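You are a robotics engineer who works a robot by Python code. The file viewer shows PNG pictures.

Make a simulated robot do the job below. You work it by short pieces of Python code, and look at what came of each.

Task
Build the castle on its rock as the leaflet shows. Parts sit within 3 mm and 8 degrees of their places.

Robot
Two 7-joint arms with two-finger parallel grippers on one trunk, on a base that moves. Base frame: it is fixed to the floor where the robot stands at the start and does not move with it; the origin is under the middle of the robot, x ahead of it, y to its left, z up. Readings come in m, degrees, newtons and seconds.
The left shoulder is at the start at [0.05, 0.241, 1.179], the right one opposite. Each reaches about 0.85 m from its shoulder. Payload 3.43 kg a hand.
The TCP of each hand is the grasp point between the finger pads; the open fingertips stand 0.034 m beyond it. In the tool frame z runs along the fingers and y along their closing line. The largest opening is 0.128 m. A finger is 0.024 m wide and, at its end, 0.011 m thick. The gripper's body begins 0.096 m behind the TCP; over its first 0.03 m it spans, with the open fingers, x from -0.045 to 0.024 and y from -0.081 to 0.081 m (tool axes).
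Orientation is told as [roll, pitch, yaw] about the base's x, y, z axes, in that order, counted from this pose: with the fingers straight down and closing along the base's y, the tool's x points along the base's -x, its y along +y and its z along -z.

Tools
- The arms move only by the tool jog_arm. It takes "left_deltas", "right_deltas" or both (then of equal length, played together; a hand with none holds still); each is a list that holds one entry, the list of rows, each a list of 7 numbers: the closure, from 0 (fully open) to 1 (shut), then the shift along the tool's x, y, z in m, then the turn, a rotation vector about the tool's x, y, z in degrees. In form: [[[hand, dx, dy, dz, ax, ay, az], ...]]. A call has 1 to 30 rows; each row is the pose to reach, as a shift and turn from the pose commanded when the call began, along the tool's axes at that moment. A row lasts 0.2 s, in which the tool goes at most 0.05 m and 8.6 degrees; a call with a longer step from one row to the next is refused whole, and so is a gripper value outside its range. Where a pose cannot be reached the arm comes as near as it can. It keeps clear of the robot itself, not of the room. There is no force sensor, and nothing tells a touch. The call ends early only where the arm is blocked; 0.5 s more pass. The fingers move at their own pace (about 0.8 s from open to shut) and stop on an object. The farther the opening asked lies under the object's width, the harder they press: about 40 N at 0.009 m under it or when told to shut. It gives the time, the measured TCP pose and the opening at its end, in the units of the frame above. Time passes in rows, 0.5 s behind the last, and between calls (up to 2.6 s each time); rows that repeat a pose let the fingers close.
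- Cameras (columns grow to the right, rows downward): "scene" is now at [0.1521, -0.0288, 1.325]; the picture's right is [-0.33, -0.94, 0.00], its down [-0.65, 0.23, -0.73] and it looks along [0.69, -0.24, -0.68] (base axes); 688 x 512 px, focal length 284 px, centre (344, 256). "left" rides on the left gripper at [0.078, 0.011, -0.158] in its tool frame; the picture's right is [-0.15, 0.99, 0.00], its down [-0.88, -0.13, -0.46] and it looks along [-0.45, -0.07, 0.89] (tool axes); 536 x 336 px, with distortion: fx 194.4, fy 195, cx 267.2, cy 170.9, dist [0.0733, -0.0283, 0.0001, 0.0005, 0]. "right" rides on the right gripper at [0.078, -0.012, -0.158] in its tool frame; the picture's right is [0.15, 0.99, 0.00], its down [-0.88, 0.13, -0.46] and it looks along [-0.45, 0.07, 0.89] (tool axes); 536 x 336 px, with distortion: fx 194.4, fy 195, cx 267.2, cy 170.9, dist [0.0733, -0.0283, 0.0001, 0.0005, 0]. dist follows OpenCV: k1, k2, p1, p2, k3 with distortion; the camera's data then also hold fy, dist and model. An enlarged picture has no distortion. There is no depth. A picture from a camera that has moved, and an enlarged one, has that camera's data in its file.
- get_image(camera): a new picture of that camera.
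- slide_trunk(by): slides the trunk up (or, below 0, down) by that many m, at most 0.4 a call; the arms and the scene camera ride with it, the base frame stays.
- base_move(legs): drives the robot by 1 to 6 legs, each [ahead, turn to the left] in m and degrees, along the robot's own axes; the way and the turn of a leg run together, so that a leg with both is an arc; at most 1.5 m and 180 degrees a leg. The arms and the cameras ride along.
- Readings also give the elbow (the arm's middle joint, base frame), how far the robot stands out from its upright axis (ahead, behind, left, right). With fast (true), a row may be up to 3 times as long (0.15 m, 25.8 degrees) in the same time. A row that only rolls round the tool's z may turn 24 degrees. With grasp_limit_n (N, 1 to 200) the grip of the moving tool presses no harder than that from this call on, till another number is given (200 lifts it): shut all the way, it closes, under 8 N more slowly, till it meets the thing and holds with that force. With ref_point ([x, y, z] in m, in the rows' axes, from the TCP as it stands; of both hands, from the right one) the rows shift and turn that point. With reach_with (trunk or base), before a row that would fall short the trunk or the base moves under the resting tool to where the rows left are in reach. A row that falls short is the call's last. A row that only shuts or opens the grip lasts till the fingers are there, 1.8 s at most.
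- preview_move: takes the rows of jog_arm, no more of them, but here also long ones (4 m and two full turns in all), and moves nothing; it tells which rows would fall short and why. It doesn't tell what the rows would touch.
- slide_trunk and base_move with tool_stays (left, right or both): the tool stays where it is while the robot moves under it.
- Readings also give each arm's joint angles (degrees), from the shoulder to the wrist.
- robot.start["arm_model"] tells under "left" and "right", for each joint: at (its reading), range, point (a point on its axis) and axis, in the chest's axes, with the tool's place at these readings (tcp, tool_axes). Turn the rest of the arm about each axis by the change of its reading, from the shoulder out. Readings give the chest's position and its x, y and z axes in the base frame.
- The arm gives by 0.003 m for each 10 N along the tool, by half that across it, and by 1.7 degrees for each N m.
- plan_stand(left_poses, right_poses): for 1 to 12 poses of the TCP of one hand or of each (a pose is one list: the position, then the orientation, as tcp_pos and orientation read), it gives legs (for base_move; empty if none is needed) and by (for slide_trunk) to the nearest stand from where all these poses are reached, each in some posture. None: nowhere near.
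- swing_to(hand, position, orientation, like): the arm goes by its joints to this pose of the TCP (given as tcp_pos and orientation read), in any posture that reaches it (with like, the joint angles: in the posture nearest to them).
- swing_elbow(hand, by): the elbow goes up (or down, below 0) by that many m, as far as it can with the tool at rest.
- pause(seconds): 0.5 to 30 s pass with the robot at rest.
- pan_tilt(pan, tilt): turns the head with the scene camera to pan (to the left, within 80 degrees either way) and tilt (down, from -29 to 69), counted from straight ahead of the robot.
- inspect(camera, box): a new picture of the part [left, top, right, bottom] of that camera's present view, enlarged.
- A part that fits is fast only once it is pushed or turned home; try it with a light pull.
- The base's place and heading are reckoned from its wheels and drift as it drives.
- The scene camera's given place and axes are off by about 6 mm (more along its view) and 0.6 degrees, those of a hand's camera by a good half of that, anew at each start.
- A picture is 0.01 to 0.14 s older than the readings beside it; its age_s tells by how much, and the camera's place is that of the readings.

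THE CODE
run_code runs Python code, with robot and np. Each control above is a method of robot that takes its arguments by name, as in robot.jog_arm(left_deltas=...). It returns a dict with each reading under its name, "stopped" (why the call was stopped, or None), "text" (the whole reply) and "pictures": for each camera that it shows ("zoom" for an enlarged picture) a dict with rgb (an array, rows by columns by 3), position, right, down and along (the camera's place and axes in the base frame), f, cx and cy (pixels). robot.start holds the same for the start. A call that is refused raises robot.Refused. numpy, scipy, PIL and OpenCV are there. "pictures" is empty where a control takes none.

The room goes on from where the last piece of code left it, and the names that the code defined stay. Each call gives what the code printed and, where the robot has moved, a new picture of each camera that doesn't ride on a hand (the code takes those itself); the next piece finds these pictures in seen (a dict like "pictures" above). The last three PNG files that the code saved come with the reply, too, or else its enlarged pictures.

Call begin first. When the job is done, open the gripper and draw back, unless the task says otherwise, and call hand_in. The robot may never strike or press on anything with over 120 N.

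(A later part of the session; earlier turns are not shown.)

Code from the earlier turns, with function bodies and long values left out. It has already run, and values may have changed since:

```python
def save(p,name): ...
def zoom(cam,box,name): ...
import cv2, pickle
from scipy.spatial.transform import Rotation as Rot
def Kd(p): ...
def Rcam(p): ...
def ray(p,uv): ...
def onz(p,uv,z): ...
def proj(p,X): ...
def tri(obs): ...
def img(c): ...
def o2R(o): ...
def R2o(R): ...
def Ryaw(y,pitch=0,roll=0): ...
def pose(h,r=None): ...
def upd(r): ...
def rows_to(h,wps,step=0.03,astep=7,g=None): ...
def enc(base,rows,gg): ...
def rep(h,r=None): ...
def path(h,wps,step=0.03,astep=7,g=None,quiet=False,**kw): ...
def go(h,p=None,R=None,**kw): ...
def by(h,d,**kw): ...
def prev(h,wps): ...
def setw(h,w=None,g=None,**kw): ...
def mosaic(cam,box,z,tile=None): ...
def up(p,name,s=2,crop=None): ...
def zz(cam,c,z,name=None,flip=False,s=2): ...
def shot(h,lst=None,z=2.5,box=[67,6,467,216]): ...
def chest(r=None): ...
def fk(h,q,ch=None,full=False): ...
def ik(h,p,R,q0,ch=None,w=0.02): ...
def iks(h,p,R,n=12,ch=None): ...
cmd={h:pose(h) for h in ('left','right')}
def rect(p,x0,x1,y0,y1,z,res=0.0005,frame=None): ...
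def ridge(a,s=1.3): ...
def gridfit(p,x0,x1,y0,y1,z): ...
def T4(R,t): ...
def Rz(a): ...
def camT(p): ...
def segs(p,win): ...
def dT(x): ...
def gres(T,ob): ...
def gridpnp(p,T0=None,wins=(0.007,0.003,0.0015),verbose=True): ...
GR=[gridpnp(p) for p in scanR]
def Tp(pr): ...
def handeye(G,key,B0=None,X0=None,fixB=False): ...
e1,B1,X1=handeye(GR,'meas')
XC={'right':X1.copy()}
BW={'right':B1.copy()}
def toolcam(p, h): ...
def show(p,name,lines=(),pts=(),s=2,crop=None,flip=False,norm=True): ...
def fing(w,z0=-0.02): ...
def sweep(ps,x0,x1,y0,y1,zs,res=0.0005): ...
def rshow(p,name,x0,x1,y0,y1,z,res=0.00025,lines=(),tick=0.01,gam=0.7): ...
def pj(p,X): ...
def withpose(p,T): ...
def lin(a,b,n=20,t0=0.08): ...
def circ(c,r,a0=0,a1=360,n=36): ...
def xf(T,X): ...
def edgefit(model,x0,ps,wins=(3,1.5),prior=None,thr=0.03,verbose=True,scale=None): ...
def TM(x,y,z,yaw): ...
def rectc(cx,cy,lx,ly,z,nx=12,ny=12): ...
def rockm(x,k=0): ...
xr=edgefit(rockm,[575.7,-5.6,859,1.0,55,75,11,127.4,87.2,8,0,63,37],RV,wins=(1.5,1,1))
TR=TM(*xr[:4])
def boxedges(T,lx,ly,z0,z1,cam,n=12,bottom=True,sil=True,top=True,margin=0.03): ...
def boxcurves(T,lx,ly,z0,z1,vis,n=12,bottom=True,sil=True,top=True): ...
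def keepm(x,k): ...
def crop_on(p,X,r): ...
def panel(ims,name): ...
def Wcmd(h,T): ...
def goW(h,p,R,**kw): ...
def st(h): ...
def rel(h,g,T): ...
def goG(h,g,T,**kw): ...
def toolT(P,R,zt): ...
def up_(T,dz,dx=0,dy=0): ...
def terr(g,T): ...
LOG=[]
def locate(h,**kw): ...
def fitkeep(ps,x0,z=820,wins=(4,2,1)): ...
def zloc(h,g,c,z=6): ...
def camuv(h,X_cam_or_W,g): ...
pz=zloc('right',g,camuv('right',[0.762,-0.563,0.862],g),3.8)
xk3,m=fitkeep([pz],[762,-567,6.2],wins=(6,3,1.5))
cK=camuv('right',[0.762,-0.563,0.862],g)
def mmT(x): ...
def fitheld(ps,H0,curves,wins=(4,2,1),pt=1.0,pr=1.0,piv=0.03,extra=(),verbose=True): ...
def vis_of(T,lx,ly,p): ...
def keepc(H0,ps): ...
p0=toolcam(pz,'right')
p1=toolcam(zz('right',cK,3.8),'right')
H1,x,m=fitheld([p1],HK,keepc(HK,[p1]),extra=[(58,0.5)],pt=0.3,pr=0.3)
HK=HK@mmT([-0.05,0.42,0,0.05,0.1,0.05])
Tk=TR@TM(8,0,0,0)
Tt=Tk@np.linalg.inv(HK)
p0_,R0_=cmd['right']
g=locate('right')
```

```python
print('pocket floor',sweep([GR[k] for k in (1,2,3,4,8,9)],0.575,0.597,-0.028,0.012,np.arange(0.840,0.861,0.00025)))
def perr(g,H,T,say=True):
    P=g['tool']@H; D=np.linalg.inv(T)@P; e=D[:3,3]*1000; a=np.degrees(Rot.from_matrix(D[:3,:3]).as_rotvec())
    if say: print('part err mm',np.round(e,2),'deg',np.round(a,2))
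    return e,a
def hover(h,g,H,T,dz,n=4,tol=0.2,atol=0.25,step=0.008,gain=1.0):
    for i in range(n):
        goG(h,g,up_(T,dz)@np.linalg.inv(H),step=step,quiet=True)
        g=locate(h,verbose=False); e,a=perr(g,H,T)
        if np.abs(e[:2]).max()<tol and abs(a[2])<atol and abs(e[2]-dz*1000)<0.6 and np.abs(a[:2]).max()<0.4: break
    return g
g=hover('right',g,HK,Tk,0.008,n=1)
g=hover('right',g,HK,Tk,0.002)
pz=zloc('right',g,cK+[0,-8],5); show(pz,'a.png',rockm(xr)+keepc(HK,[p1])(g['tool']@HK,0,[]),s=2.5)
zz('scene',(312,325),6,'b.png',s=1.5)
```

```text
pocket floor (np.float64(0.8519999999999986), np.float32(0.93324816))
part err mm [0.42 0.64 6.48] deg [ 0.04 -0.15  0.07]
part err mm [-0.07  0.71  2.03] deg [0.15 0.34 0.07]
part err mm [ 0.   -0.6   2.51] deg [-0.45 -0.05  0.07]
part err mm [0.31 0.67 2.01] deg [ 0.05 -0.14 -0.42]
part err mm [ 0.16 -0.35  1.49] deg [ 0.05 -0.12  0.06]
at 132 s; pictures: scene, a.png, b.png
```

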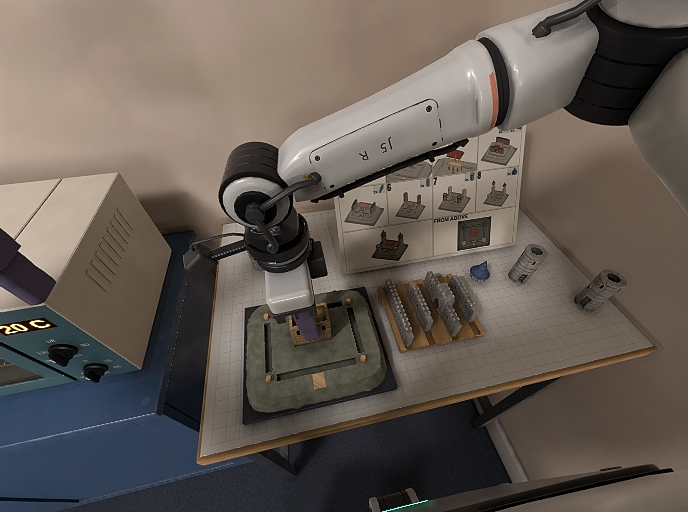

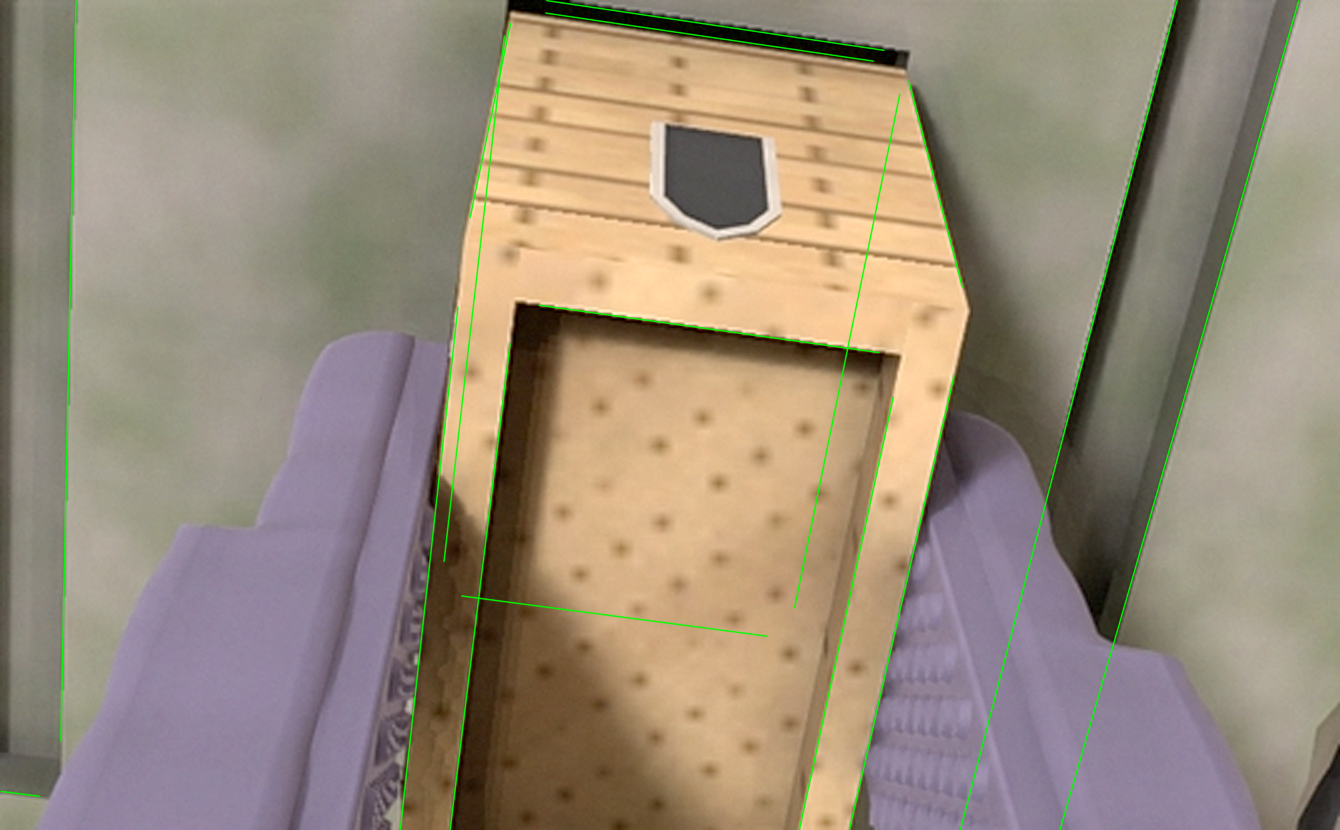

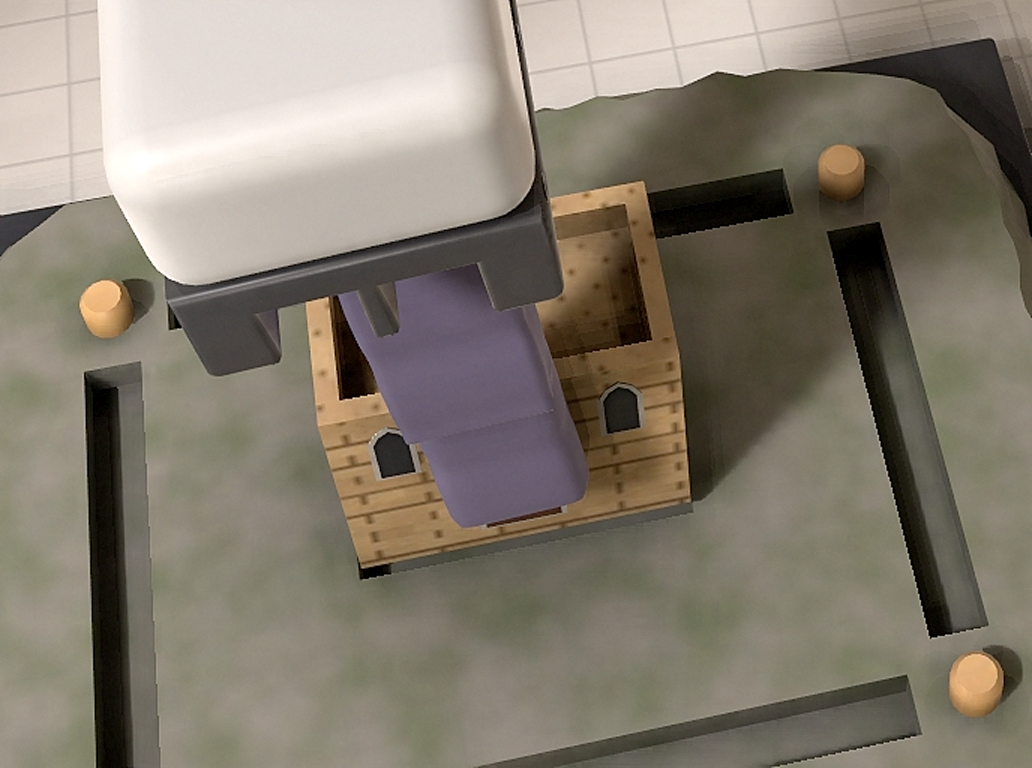

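```python
def slip(h,ref,c,z):
    """how far the held part moved in the picture since ref (px), by ECC on the part's area"""
    p=zz(h,c,z); return p
by('right',(0,0.0001,-0.005),step=0.002)
g=locate('right',verbose=False); perr(g,HK,Tk)
p2=toolcam(zz('right',cK,3.8),'right'); H2,x,m=fitheld([p2],HK,keepc(HK,[p2]),extra=[(58,0.5)],pt=0.3,pr=0.3)
e,a=perr(g,HK,Tk,False)
by('right',(-e[0]*0.0005,-e[1]*0.0005,-0.008-e[2]/1000),step=0.002)
g=locate('right',verbose=False); perr(g,HK,Tk)
p2=toolcam(zz('right',cK,3.8),'right'); H2,x,m=fitheld([p2],HK,keepc(HK,[p2]),extra=[(58,0.5)],pt=0.3,pr=0.3)
show(p2,'a.png',keepc(HK,[p1])(HK,0,[]),s=2.5)
zz('scene',(312,325),6,'b.png',s=1.5)
```

```text
right t=132.9 pos=[ 0.5806 -0.0042  0.9254] ori=[0.0, -4.9, -89.2] w=0.0358 err_mm=[-0.5  1.2 -0.7] aerr=[-0.1 -0.3 -0.2] stop=None
part err mm [-0.4  -0.39 -2.48] deg [ 0.04 -0.13  0.07]
n 202 of 200 inl 196 med 0.19 x [-0.12  0.27  2.16  0.25  0.13  0.04 56.09] sd [0.02 0.06 0.27 0.06 0.05 0.05 0.22]
right t=134.4 pos=[ 0.5811 -0.0036  0.9195] ori=[0.1, -4.8, -89.2] w=0.0358 err_mm=[-0.3  1.6 -1. ] aerr=[-0.  -0.4 -0.1] stop=None
part err mm [-0.45  0.24 -8.05] deg [ 0.11 -0.19  0.01]
n 183 of 200 inl 180 med 0.19 x [-0.11  0.29  0.04  0.34  0.14  0.03 58.12] sd [0.03 0.06 0.27 0.06 0.06 0.05 0.27]
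at 135 s; pictures: scene, a.png, b.png
```

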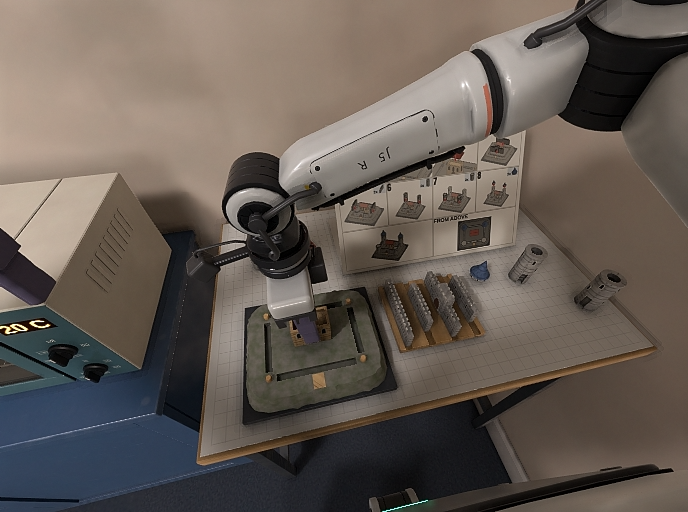

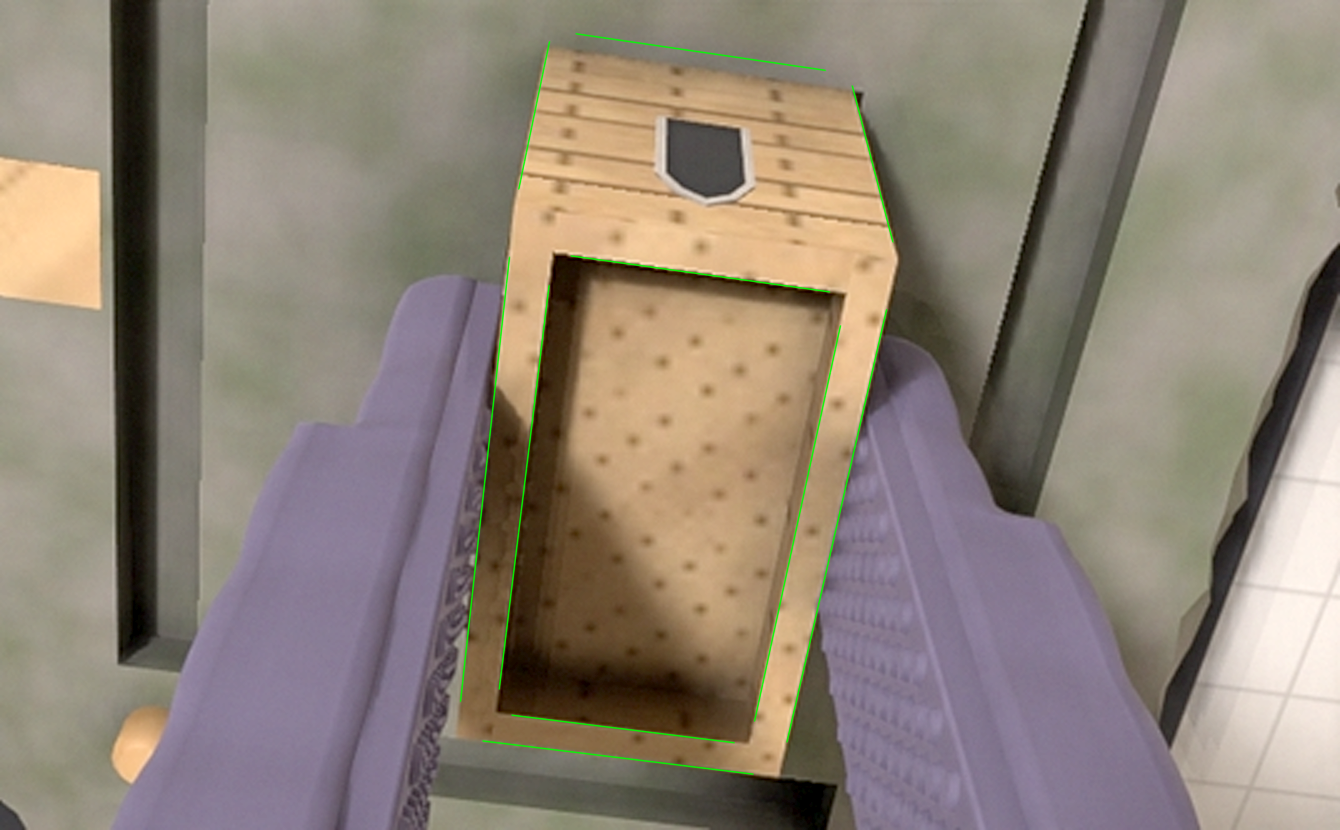

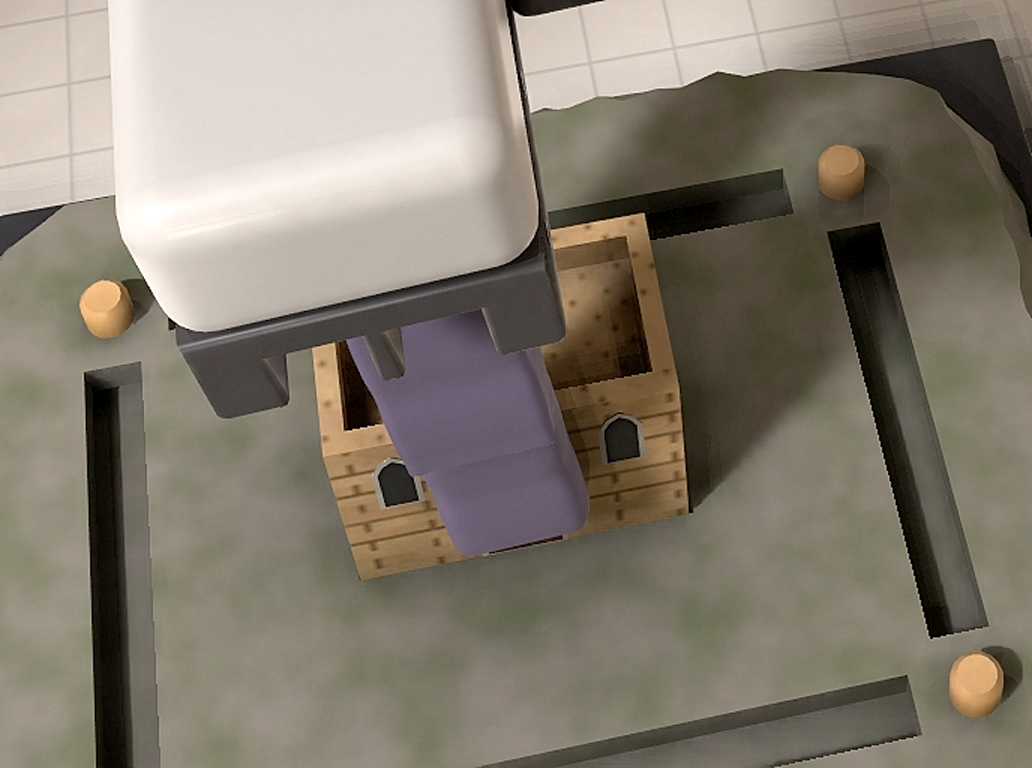

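```python
by('right',(0,0,-0.001))
g=locate('right',verbose=False); perr(g,HK,Tk)
setw('right',0.056)
by('right',(0,0,0.07),step=0.015)
g=locate('right',verbose=False)
xkf,m=fitkeep([g],[583.6,-5.6,1.0],z=852.5,wins=(2,1)); show(g,'a.png',m(xkf,0),s=1.5)
goW('right',(0.60,-0.28,1.05),Ryaw(-45))
```

```text
right t=135.3 pos=[ 0.5812 -0.0035  0.9194] ori=[-0.2, -5.0, -89.2] w=0.0358 err_mm=[-0.2  1.7 -0.1] aerr=[-0.2 -0.1 -0.2] stop=None
part err mm [-0.45  0.24 -8.13] deg [ 0.01 -0.07  0.01]
right t=136.6 pos=[ 0.58   -0.0043  0.92  ] ori=[-0.2, -5.0, -89.2] w=0.0558 err_mm=[-1.4  0.9  0.5] aerr=[-0.2 -0.1 -0.2] stop=None
right t=138.1 pos=[ 0.5806 -0.0051  0.9895] ori=[-0.2, -5.0, -89.2] w=0.0558 err_mm=[-0.8  0.1 -0. ] aerr=[-0.2 -0.1 -0.2] stop=None
n 107 of 120 inl 105 med 0.23 x [583.12  -5.22   1.24] sd [0.03 0.04 0.1 ]
right t=141.0 pos=[ 0.5984 -0.2795  1.0518] ori=[0.3, 0.0, -45.2] w=0.0558 err_mm=[ 0.6  1.8 -0.3] aerr=[ 0.2 -0.2 -0.1] stop=None
at 141 s; pictures: scene, a.png
```

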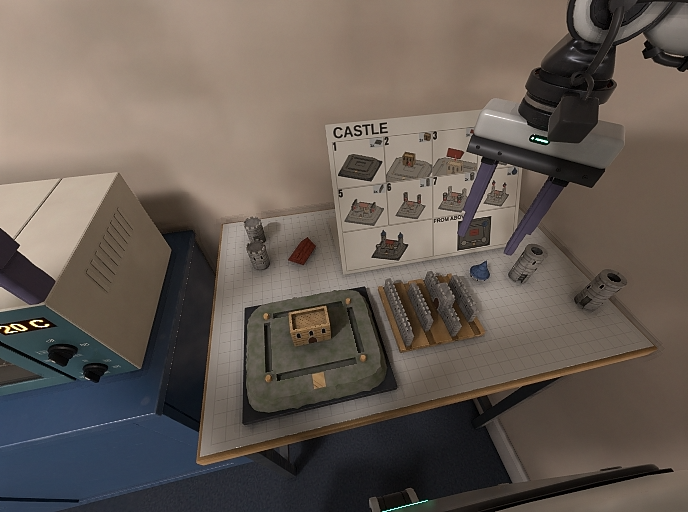

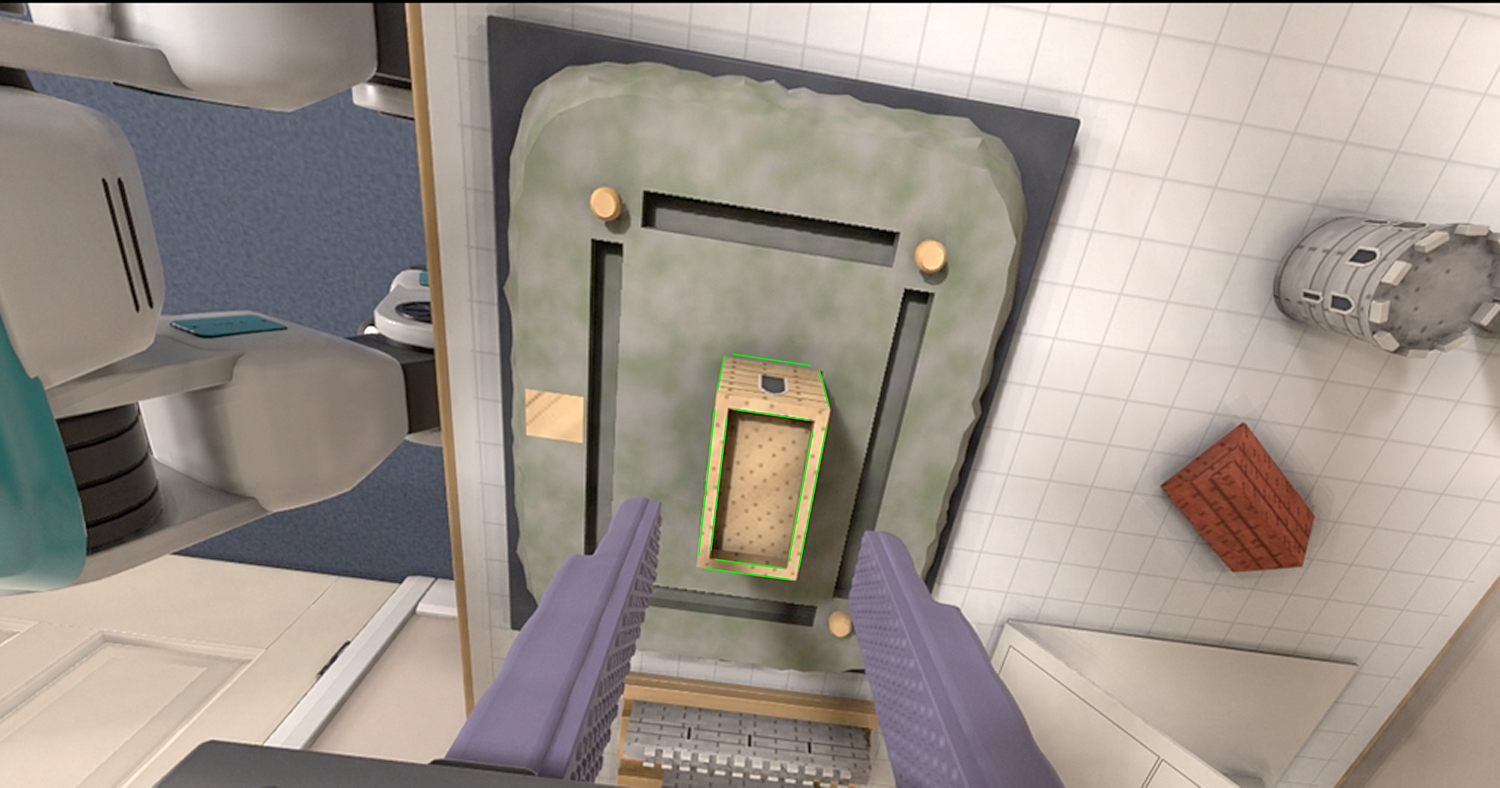

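```python
cmd['left']=pose('left')
PL=[((0.62,0.08,1.03),0,0,0),((0.74,0.08,1.01),0,0,0),((0.80,0.09,0.99),-20,-18,0),((0.80,0.06,0.99),25,-22,0),((0.76,0.08,1.02),0,-8,-18),((0.72,0.06,1.02),45,0,0),((0.74,0.12,1.02),90,0,0),((0.62,0.06,1.02),135,0,0),((0.58,0.02,1.02),175,0,0),((0.62,0.05,1.02),90,-15,0),((0.62,0.05,1.02),45,0,18)]
prev('left',[(p,Ryaw(y,pi,ro)) for p,y,pi,ro in PL[:8]])
scanL=[]
for p,y,pi,ro in PL:
    go('left',p,Ryaw(y,pi,ro)); st('left')
    shot('left',scanL)
GL=[gridpnp(p) for p in scanL]
save(GL[2],'a.png'); save(GL[3],'b.png'); save(GL[6],'c.png')
```

```text
every row is in reach
left t=143.3 pos=[0.6194 0.0793 1.0281] ori=[0.0, -0.1, -0.1] w=0.1281 err_mm=[-0.6 -0.7 -1.9] aerr=[-0.  -0.1 -0.1] stop=None
q [116.6, 25.7, -106.8, 102.3, -67.5, 81.1, -108.3] elbow [0.5109, 0.3563, 1.3035] out [0.468, 0.28, 0.421, 0.565]
left t=145.2 pos=[0.7386 0.0799 1.0112] ori=[0.0, 0.0, 0.0] w=0.1281 err_mm=[-1.4 -0.1  1.2] aerr=[ 0.  0. -0.] stop=None
q [108.3, 15.8, -108.0, 71.0, -69.1, 84.1, -128.3] elbow [0.5385, 0.3061, 1.269] out [0.589, 0.28, 0.379, 0.565]
left t=146.9 pos=[0.7996 0.0901 0.9908] ori=[0.1, -18.1, -19.9] w=0.1281 err_mm=[-0.4  0.1  0.8] aerr=[ 0.1 -0.1  0.1] stop=None
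q [106.6, 22.2, -110.0, 77.9, -82.3, 65.4, -144.9] elbow [0.5302, 0.3365, 1.2565] out [0.648, 0.28, 0.413, 0.565]
left t=149.2 pos=[0.7993 0.0599 0.9882] ori=[0.1, -22.0, 25.3] w=0.1281 err_mm=[-0.7 -0.1 -1.8] aerr=[0.1 0.  0.3] stop=None
q [108.8, 7.3, -115.0, 70.9, -87.0, 74.3, -92.1] elbow [0.5443, 0.2595, 1.2714] out [0.656, 0.28, 0.334, 0.565]
left t=151.4 pos=[0.7596 0.0804 1.0202] ori=[-18.1, -8.1, 0.2] w=0.1281 err_mm=[-0.4  0.4  0.2] aerr=[-0.1 -0.1  0.2] stop=None
q [105.1, 29.0, -102.1, 80.4, -70.5, 68.9, -132.0] elbow [0.5216, 0.3681, 1.2496] out [0.595, 0.28, 0.443, 0.565]
left t=153.9 pos=[0.72   0.06   1.0188] ori=[0.1, -0.4, 45.0] w=0.1281 err_mm=[ 0.   0.  -1.2] aerr=[ 0.4 -0.2  0. ] stop=None
q [112.2, 13.7, -110.9, 74.2, -65.3, 82.2, -79.7] elbow [0.5337, 0.2944, 1.2877] out [0.591, 0.28, 0.367, 0.565]
left t=156.1 pos=[0.741  0.1195 1.02  ] ori=[0.2, -0.1, 90.3] w=0.1281 err_mm=[ 1.  -0.5  0. ] aerr=[0.1 0.2 0.3] stop=None
q [114.5, 19.4, -117.0, 73.5, -62.4, 80.4, -43.1] elbow [0.5239, 0.3228, 1.2982] out [0.625, 0.28, 0.401, 0.565]
left t=158.5 pos=[0.6206 0.0602 1.0183] ori=[-0.2, -0.3, 135.3] w=0.1281 err_mm=[ 0.6  0.2 -1.7] aerr=[0.4 0.1 0.3] stop=None
q [127.1, 17.2, -121.3, 100.4, -56.2, 69.3, 22.4] elbow [0.4946, 0.3141, 1.3519] out [0.493, 0.28, 0.381, 0.565]
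left t=160.5 pos=[0.5799 0.0192 1.017 ] ori=[-0.3, 0.0, 175.1] w=0.1281 err_mm=[-0.1 -0.8 -3. ] aerr=[ 0.3 -0.   0.1] stop=None
q [134.1, 8.8, -124.7, 104.3, -48.0, 61.3, 65.9] elbow [0.4762, 0.2656, 1.389] out [0.485, 0.28, 0.334, 0.565]
left t=163.9 pos=[0.621  0.0499 1.019 ] ori=[0.1, -15.2, 89.8] w=0.1281 err_mm=[ 1.  -0.1 -1. ] aerr=[ 0.2  0.1 -0.2] stop=None
q [121.0, 7.0, -115.2, 91.4, -62.3, 85.9, -16.9] elbow [0.5177, 0.254, 1.3358] out [0.506, 0.28, 0.323, 0.565]
left t=166.3 pos=[0.6199 0.05   1.0182] ori=[18.2, 0.2, 44.7] w=0.1281 err_mm=[-0.1  0.  -1.8] aerr=[ 0.   0.3 -0.3] stop=None
q [111.3, 8.4, -107.9, 80.2, -59.6, 97.0, -68.5] elbow [0.5404, 0.2613, 1.2899] out [0.527, 0.28, 0.333, 0.565]
n=274 inl=270 rms=0.057 shift=[ 0.5  2.  -1.6] rot=[-0.14 -0.3   0.15] sd=[0.04 0.05 0.02]
n=275 inl=274 rms=0.035 shift=[ 1.2  0.7 -1.5] rot=[-0.07 -0.22  0.03] sd=[0.03 0.04 0.01]
n=256 inl=254 rms=0.052 shift=[ 0.3  1.5 -2.4] rot=[-0.08 -0.22 -0.  ] sd=[0.03 0.04 0.02]
n=203 inl=203 rms=0.040 shift=[ 1.3  0.1 -1.5] rot=[ 0.11 -0.3  -0.05] sd=[0.03 0.04 0.02]
n=317 inl=312 rms=0.067 shift=[ 0.2  1.1 -1.3] rot=[-0.09 -0.27  0.05] sd=[0.03 0.06 0.02]
n=255 inl=255 rms=0.032 shift=[ 0.9  0.2 -0.2] rot=[ 0.19 -0.22  0.01] sd=[0.03 0.03 0.01]
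n=257 inl=254 rms=0.029 shift=[ 2.1  0.2 -0.7] rot=[ 0.27 -0.02 -0.  ] sd=[0.02 0.05 0.02]
n=210 inl=202 rms=0.048 shift=[ 3.3  0.4 -2.4] rot=[0.35 0.2  0.06] sd=[0.04 0.06 0.03]
n=192 inl=188 rms=0.069 shift=[ 2.2  2.5 -1. ] rot=[0.09 0.27 0.02] sd=[0.05 0.09 0.03]
n=236 inl=231 rms=0.036 shift=[ 1.2  1.1 -0.5] rot=[ 0.25 -0.05  0.03] sd=[0.03 0.04 0.02]
n=159 inl=155 rms=0.063 shift=[ 1.7  0.4 -1.1] rot=[ 0.16 -0.19 -0.13] sd=[0.12 0.09 0.04]
at 167 s; pictures: scene, a.png, b.png, c.png
```

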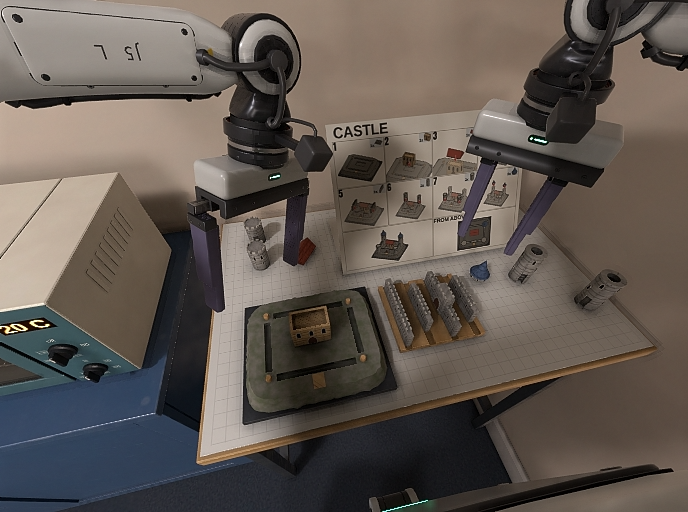

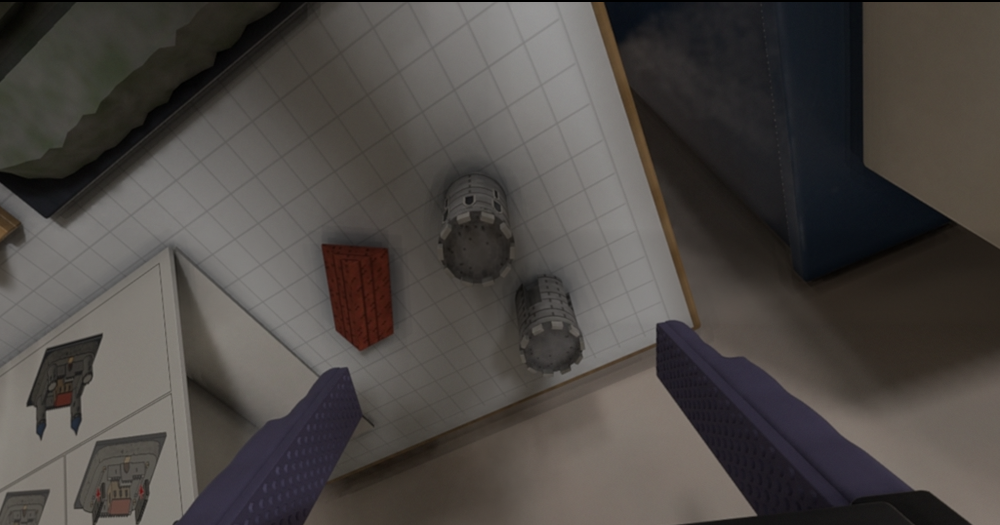

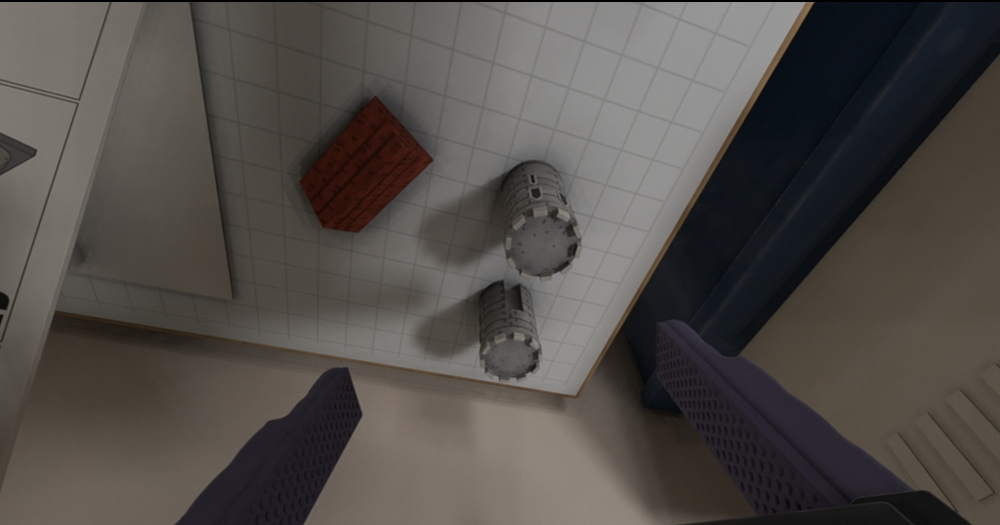

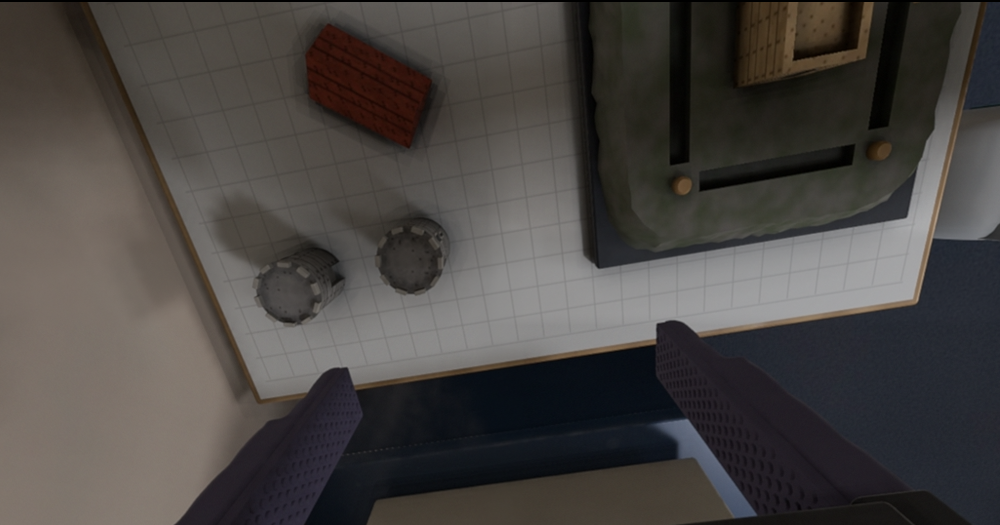

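```python
eL,BL_,XL=handeye(GL,'meas',B0=B1,fixB=True); print(np.round(eL,2))
eL2,BL2,XL2=handeye(GL,'meas')
XC['left']=XL.copy(); BW['left']=B1.copy()
for nm,o in dict(a=[(2,(322,244)),(3,(376,96))],b=[(2,(389,248)),(3,(433,160)),(6,(409,148))],c=[(2,(393,336)),(3,(354,233)),(6,(309,95))],d=[(2,(336,331)),(3,(301,184)),(6,(329,24))],e=[(2,(361,351)),(3,(324,227)),(6,(308,51))]).items():
    print(nm,tri([(GL[k],uv) for k,uv in o]))
panel([show(GL[k],None,crop=crop_on(GL[k],[0.82,0.0,0.84],85),s=3) for k in (0,2,3,6)],'a.png')
```

```text
meas rms [0.5215 0.6454 0.8023 0.0472 0.0481 0.0467]
B [0. 0. 0.] [0. 0. 0.] X [ 0.079   0.0108 -0.1587] [-0.3469 -0.125  -0.0641]
sd [45996.5301 45996.5301 45996.5301 45996.5301 45996.5301 45996.5301     0.1632     0.1632     0.1387     0.4841     0.4841     0.4841]
[[ 0.55 -0.9   0.7   0.04  0.02  0.09]
 [-0.33 -0.14 -0.92  0.07  0.04 -0.02]
 [ 0.09  0.14 -0.9  -0.02 -0.02 -0.03]
 [ 0.12  0.3   1.27  0.01 -0.06  0.02]
 [ 1.1  -0.93 -1.25 -0.02 -0.01 -0.01]
 [ 0.13 -0.89  0.27 -0.07 -0.03  0.04]
 [-0.48  0.38 -0.5  -0.03  0.06 -0.03]
 [-0.73 -0.99  0.2   0.08 -0.   -0.1 ]
 [ 0.42 -0.05  1.11 -0.01 -0.02  0.03]
 [-0.62 -0.15 -0.06  0.01 -0.09 -0.01]
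 [-0.01 -0.91  0.38  0.06  0.08 -0.01]]
meas rms [0.4355 0.4943 0.7815 0.0534 0.0558 0.047 ]
B [ 2.4803  0.6414 -1.4476] [0.0145 0.0255 0.1682] X [ 0.0789  0.0112 -0.158 ] [-0.3593 -0.1897  0.0166]
sd [0.3877 0.2058 0.6985 0.5299 0.5093 1.4954 0.1911 0.3968 0.5814 0.5284 0.9472 1.3167]
a (array([ 0.7662, -0.0053,  0.8274]), array([0.0001, 0.0001]))
b (array([0.7885, 0.0275, 0.8254]), array([0.0004, 0.0003, 0.0006]))
c (array([ 0.8416, -0.009 ,  0.8285]), array([0.0011, 0.0006, 0.001 ]))
d (array([ 0.8181, -0.039 ,  0.8314]), array([0.0004, 0.0003, 0.0006]))
e (array([ 0.8292, -0.0239,  0.8502]), array([0.0015, 0.0005, 0.0019]))
at 167 s; pictures: none, as the robot has not moved
```

```python
def roofcurves(T,L,Wd,z0,z1,n=16,sel=None):
    # x along the ridge
    a=L/2;b=Wd/2
    E=[((-a,-b,z0),(a,-b,z0)),((-a,b,z0),(a,b,z0)),((-a,-b,z0),(-a,b,z0)),((a,-b,z0),(a,b,z0)),
       ((-a,-b,z0),(-a,0,z1)),((-a,b,z0),(-a,0,z1)),((a,-b,z0),(a,0,z1)),((a,b,z0),(a,0,z1)),((-a,0,z1),(a,0,z1))]
    return [xf(T,lin(*E[i],n)/1000) for i in (sel if sel is not None else range(9))]
def roofsil(T,L,Wd,z0,z1,cam):
    c=xf(np.linalg.inv(T),np.array(cam))*1000; a=L/2;b=Wd/2;h=z1-z0
    v=dict(bot=c[2]<z0,n=c[0]<-a,f=c[0]>a,m=-(c[1]+b)*h+(c[2]-z0)*b>0,p=(c[1]-b)*h+(c[2]-z0)*b>0)
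    F=[('bot','m'),('bot','p'),('bot','n'),('bot','f'),('n','m'),('n','p'),('f','m'),('f','p'),('m','p')]
    return [i for i,(u,w) in enumerate(F) if v[u]!=v[w]]
RFV=[GL[k] for k in (0,1,2,3,4,5,6)]+[LOG[-1]]
x0=[803.6,-6,-33,62,40,7,30]
sil=[roofsil(TM(x0[0],x0[1],820,x0[2]),*x0[3:],p['position']) for p in RFV]
roofm=lambda x,k: roofcurves(TM(x[0],x[1],820,x[2]),*x[3:],sel=sil[k])
xrf=edgefit(roofm,x0,RFV,wins=(4,2,1))
panel([show(RFV[k],None,roofm(xrf,k),crop=crop_on(RFV[k],[0.804,-0.006,0.835],75),s=3) for k in (0,2,3,7)],'a.png')
zz('scene',(301,251),6,'b.png',s=1.5)
```

```text
n 603 of 640 inl 583 med 0.17 x [803.65  -6.78 -33.37  64.03  40.02   6.9   29.17] sd [0.04 0.03 0.05 0.05 0.05 0.1  0.14]
at 167 s; pictures: a.png, b.png
```

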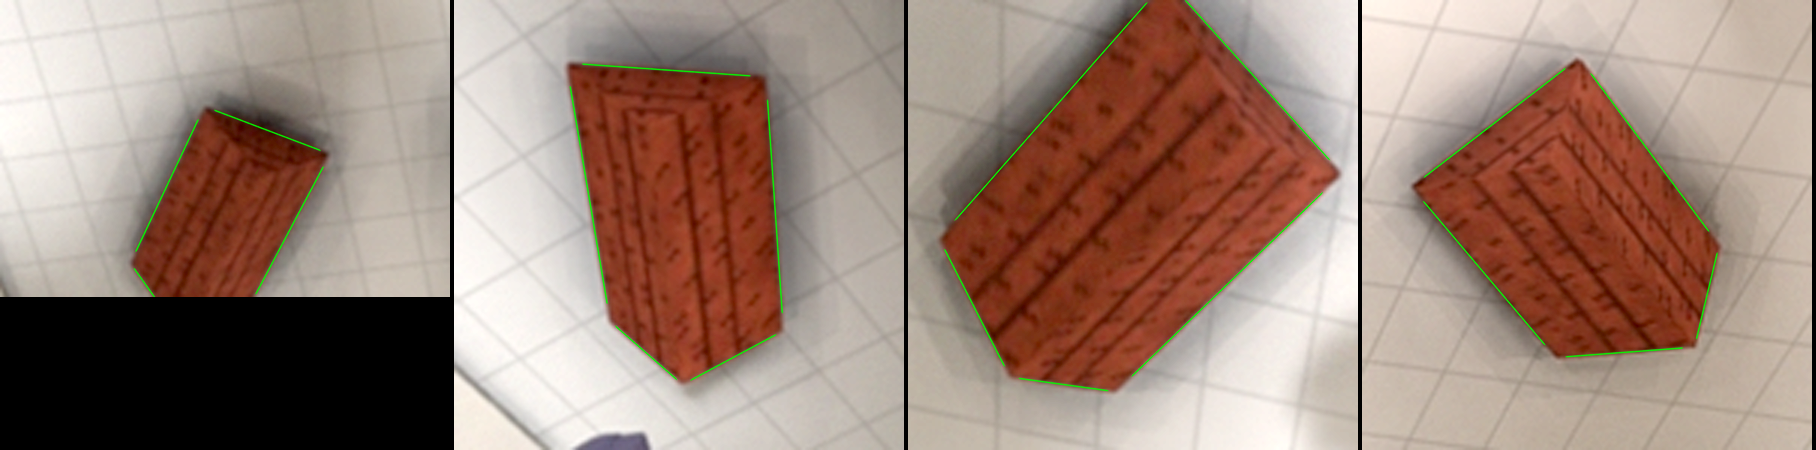

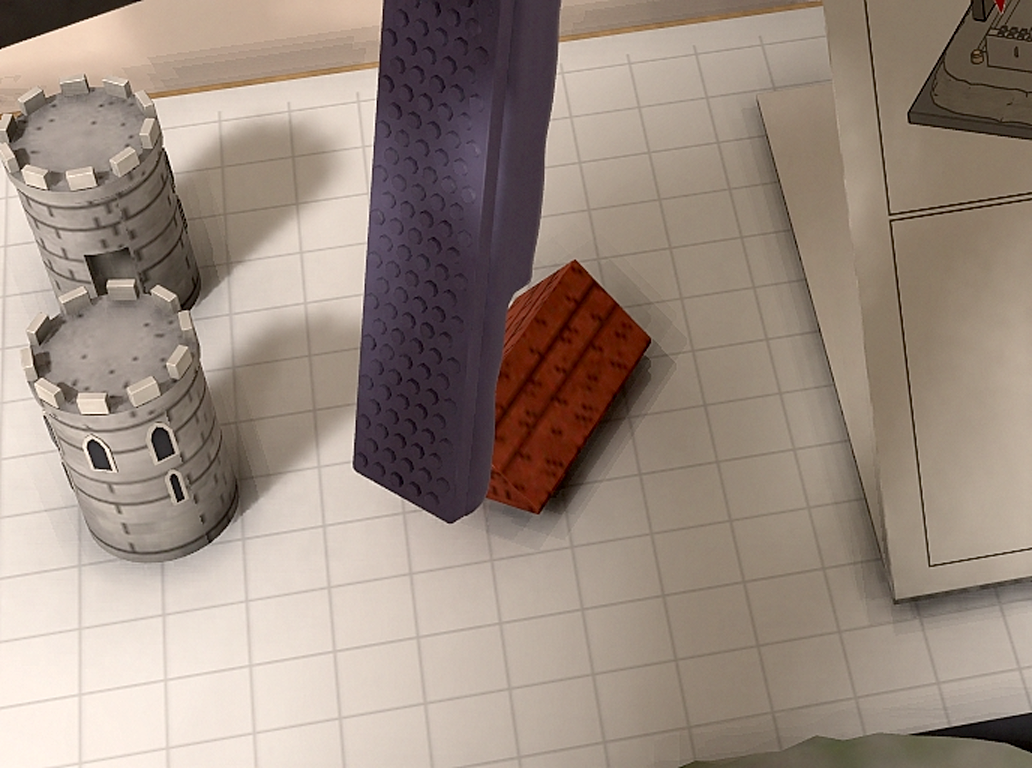

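```python
Sg=mosaic('scene',[140,10,660,300],2)
Sg=gridpnp(Sg,BW['right']@camT(Sg))
Sg2=mosaic('scene',[190,190,660,470],2.5); Sg2=gridpnp(Sg2,BW['right']@camT(Sg2))
Sg=withpose(Sg,camT(Sg2))
gl=locate('left'); gr=locate('right')
def boxl(x0,x1,y0,y1,z0,z1):
    P=lambda *a:np.array(a,float)
    return [np.array([[x0,y0,z],[x1,y0,z],[x1,y1,z],[x0,y1,z],[x0,y0,z]]) for z in (z0,z1)]+[np.array([[x,y,z0],[x,y,z1]]) for x in (x0,x1) for y in (y0,y1)]
Ls=[]
for gg in (gl,gr): Ls+=[xf(gg['tool'],L) for L in boxl(-0.045,0.024,-0.081,0.081,-0.096,-0.126)]
show(Sg,'a.png',Ls,s=1.6)
pr=img('right'); pr=withpose(pr,XC['right']); save(pr,'b.png')
for uv in [(76,243),(109,205),(432,241),(467,283)]: print(uv,onz(pr,uv,-0.096))
```

```text
n=269 inl=267 rms=0.087 shift=[ 1.6 -2.5 -1.1] rot=[ 0.26  0.51 -0.65] sd=[0.14 0.2  0.05]
n=584 inl=581 rms=0.048 shift=[ 1.7 -1.8 -1.3] rot=[ 0.22  0.49 -0.68] sd=[0.03 0.04 0.01]
n=162 inl=159 rms=0.061 shift=[ 0.1 -0.7  0.6] rot=[-0.    0.12  0.02] sd=[0.11 0.09 0.04]
tool W [ 621.8509   50.943  1016.6756] [18.0923  0.0814 45.0876]
n=369 inl=368 rms=0.039 shift=[-0.2 -0.1 -0.1] rot=[-0.08 -0.03 -0.02] sd=[0.02 0.04 0.01]
tool W [ 600.573  -278.7008 1049.6298] [ -0.028    0.0239 -45.1594]
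(76, 243) [-0.0019 -0.0859 -0.096 ]
(109, 205) [ 0.0211 -0.0679 -0.096 ]
(432, 241) [ 0.0217  0.0675 -0.096 ]
(467, 283) [-0.0019  0.0981 -0.096 ]
at 168 s; pictures: scene, a.png, b.png
```

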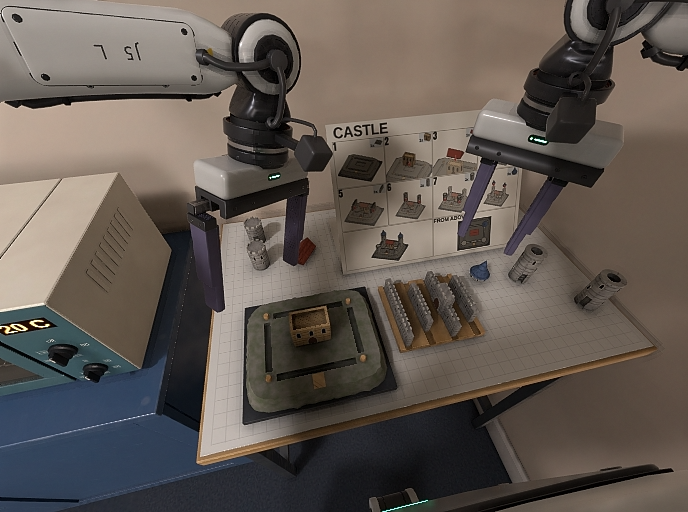

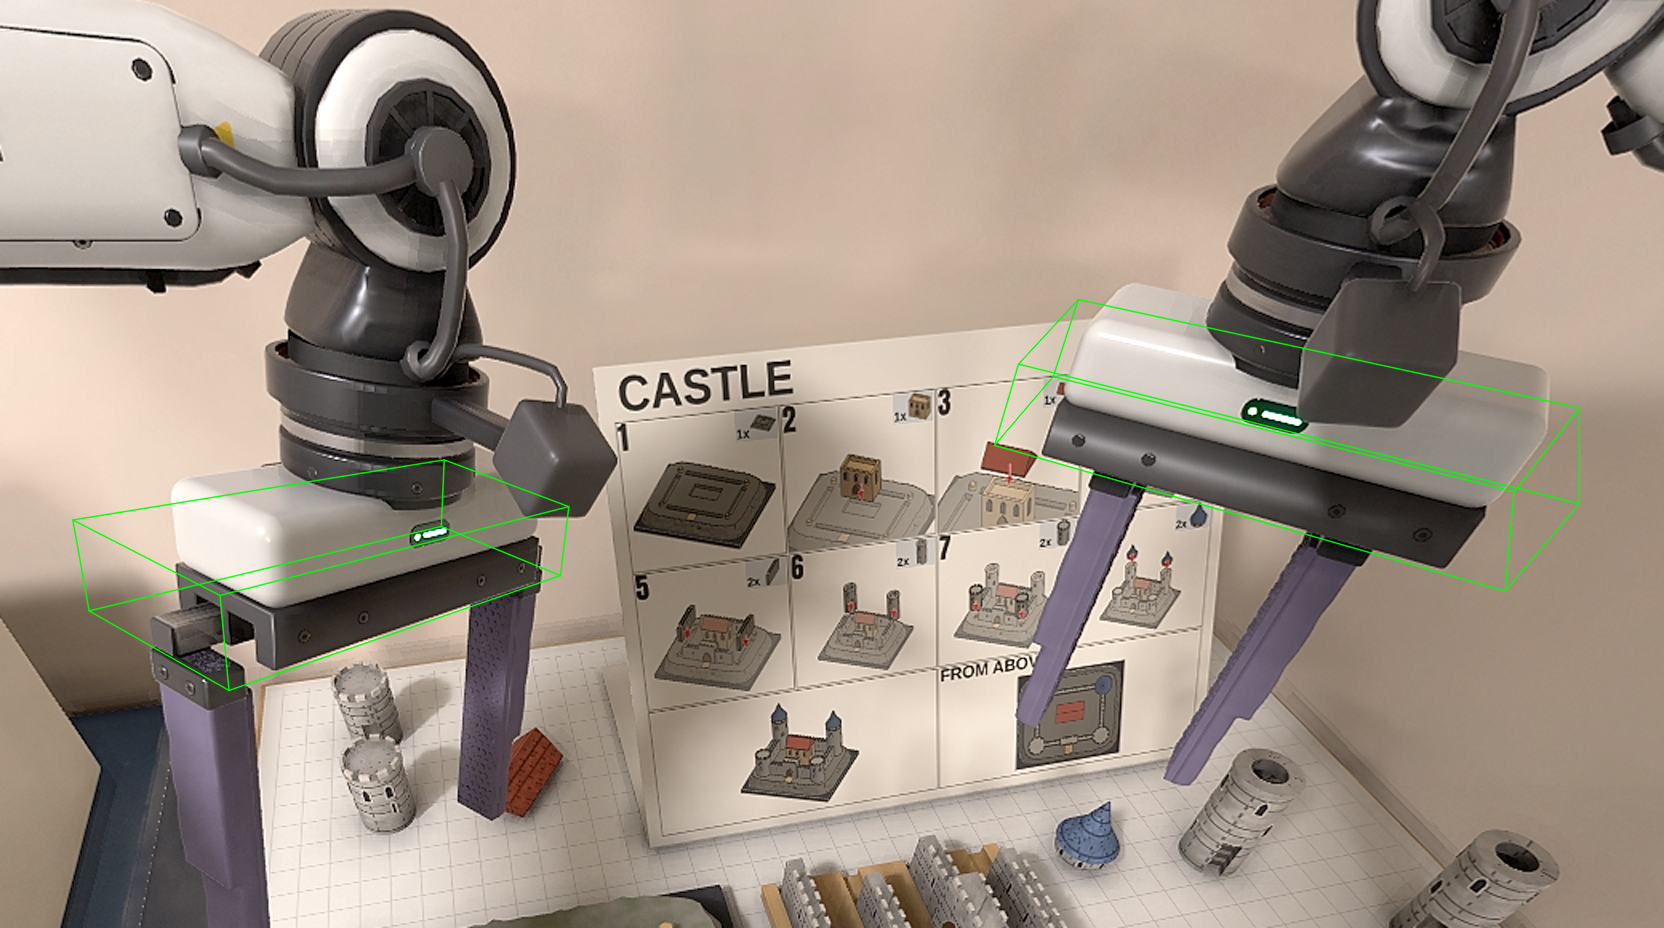

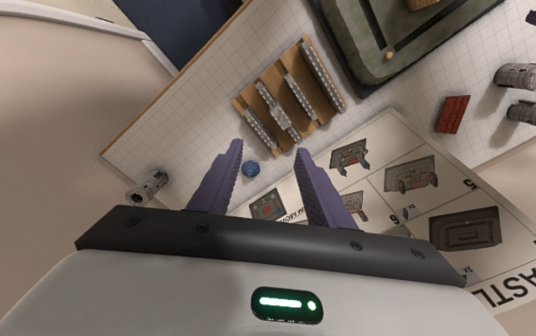

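```python
show(GL[7],'a.png',s=1.2); show(GL[8],'b.png',s=1.2); show(GR[4],'c.png',s=1.2)
for k in (GL[7],GL[8],GR[4]): print(k['position'])
```

```text
[ 0.6707 -0.0038  1.1748]
[0.66   0.0026 1.1747]
[0.5879 0.0304 1.159 ]
at 168 s; pictures: a.png, b.png, c.png
```

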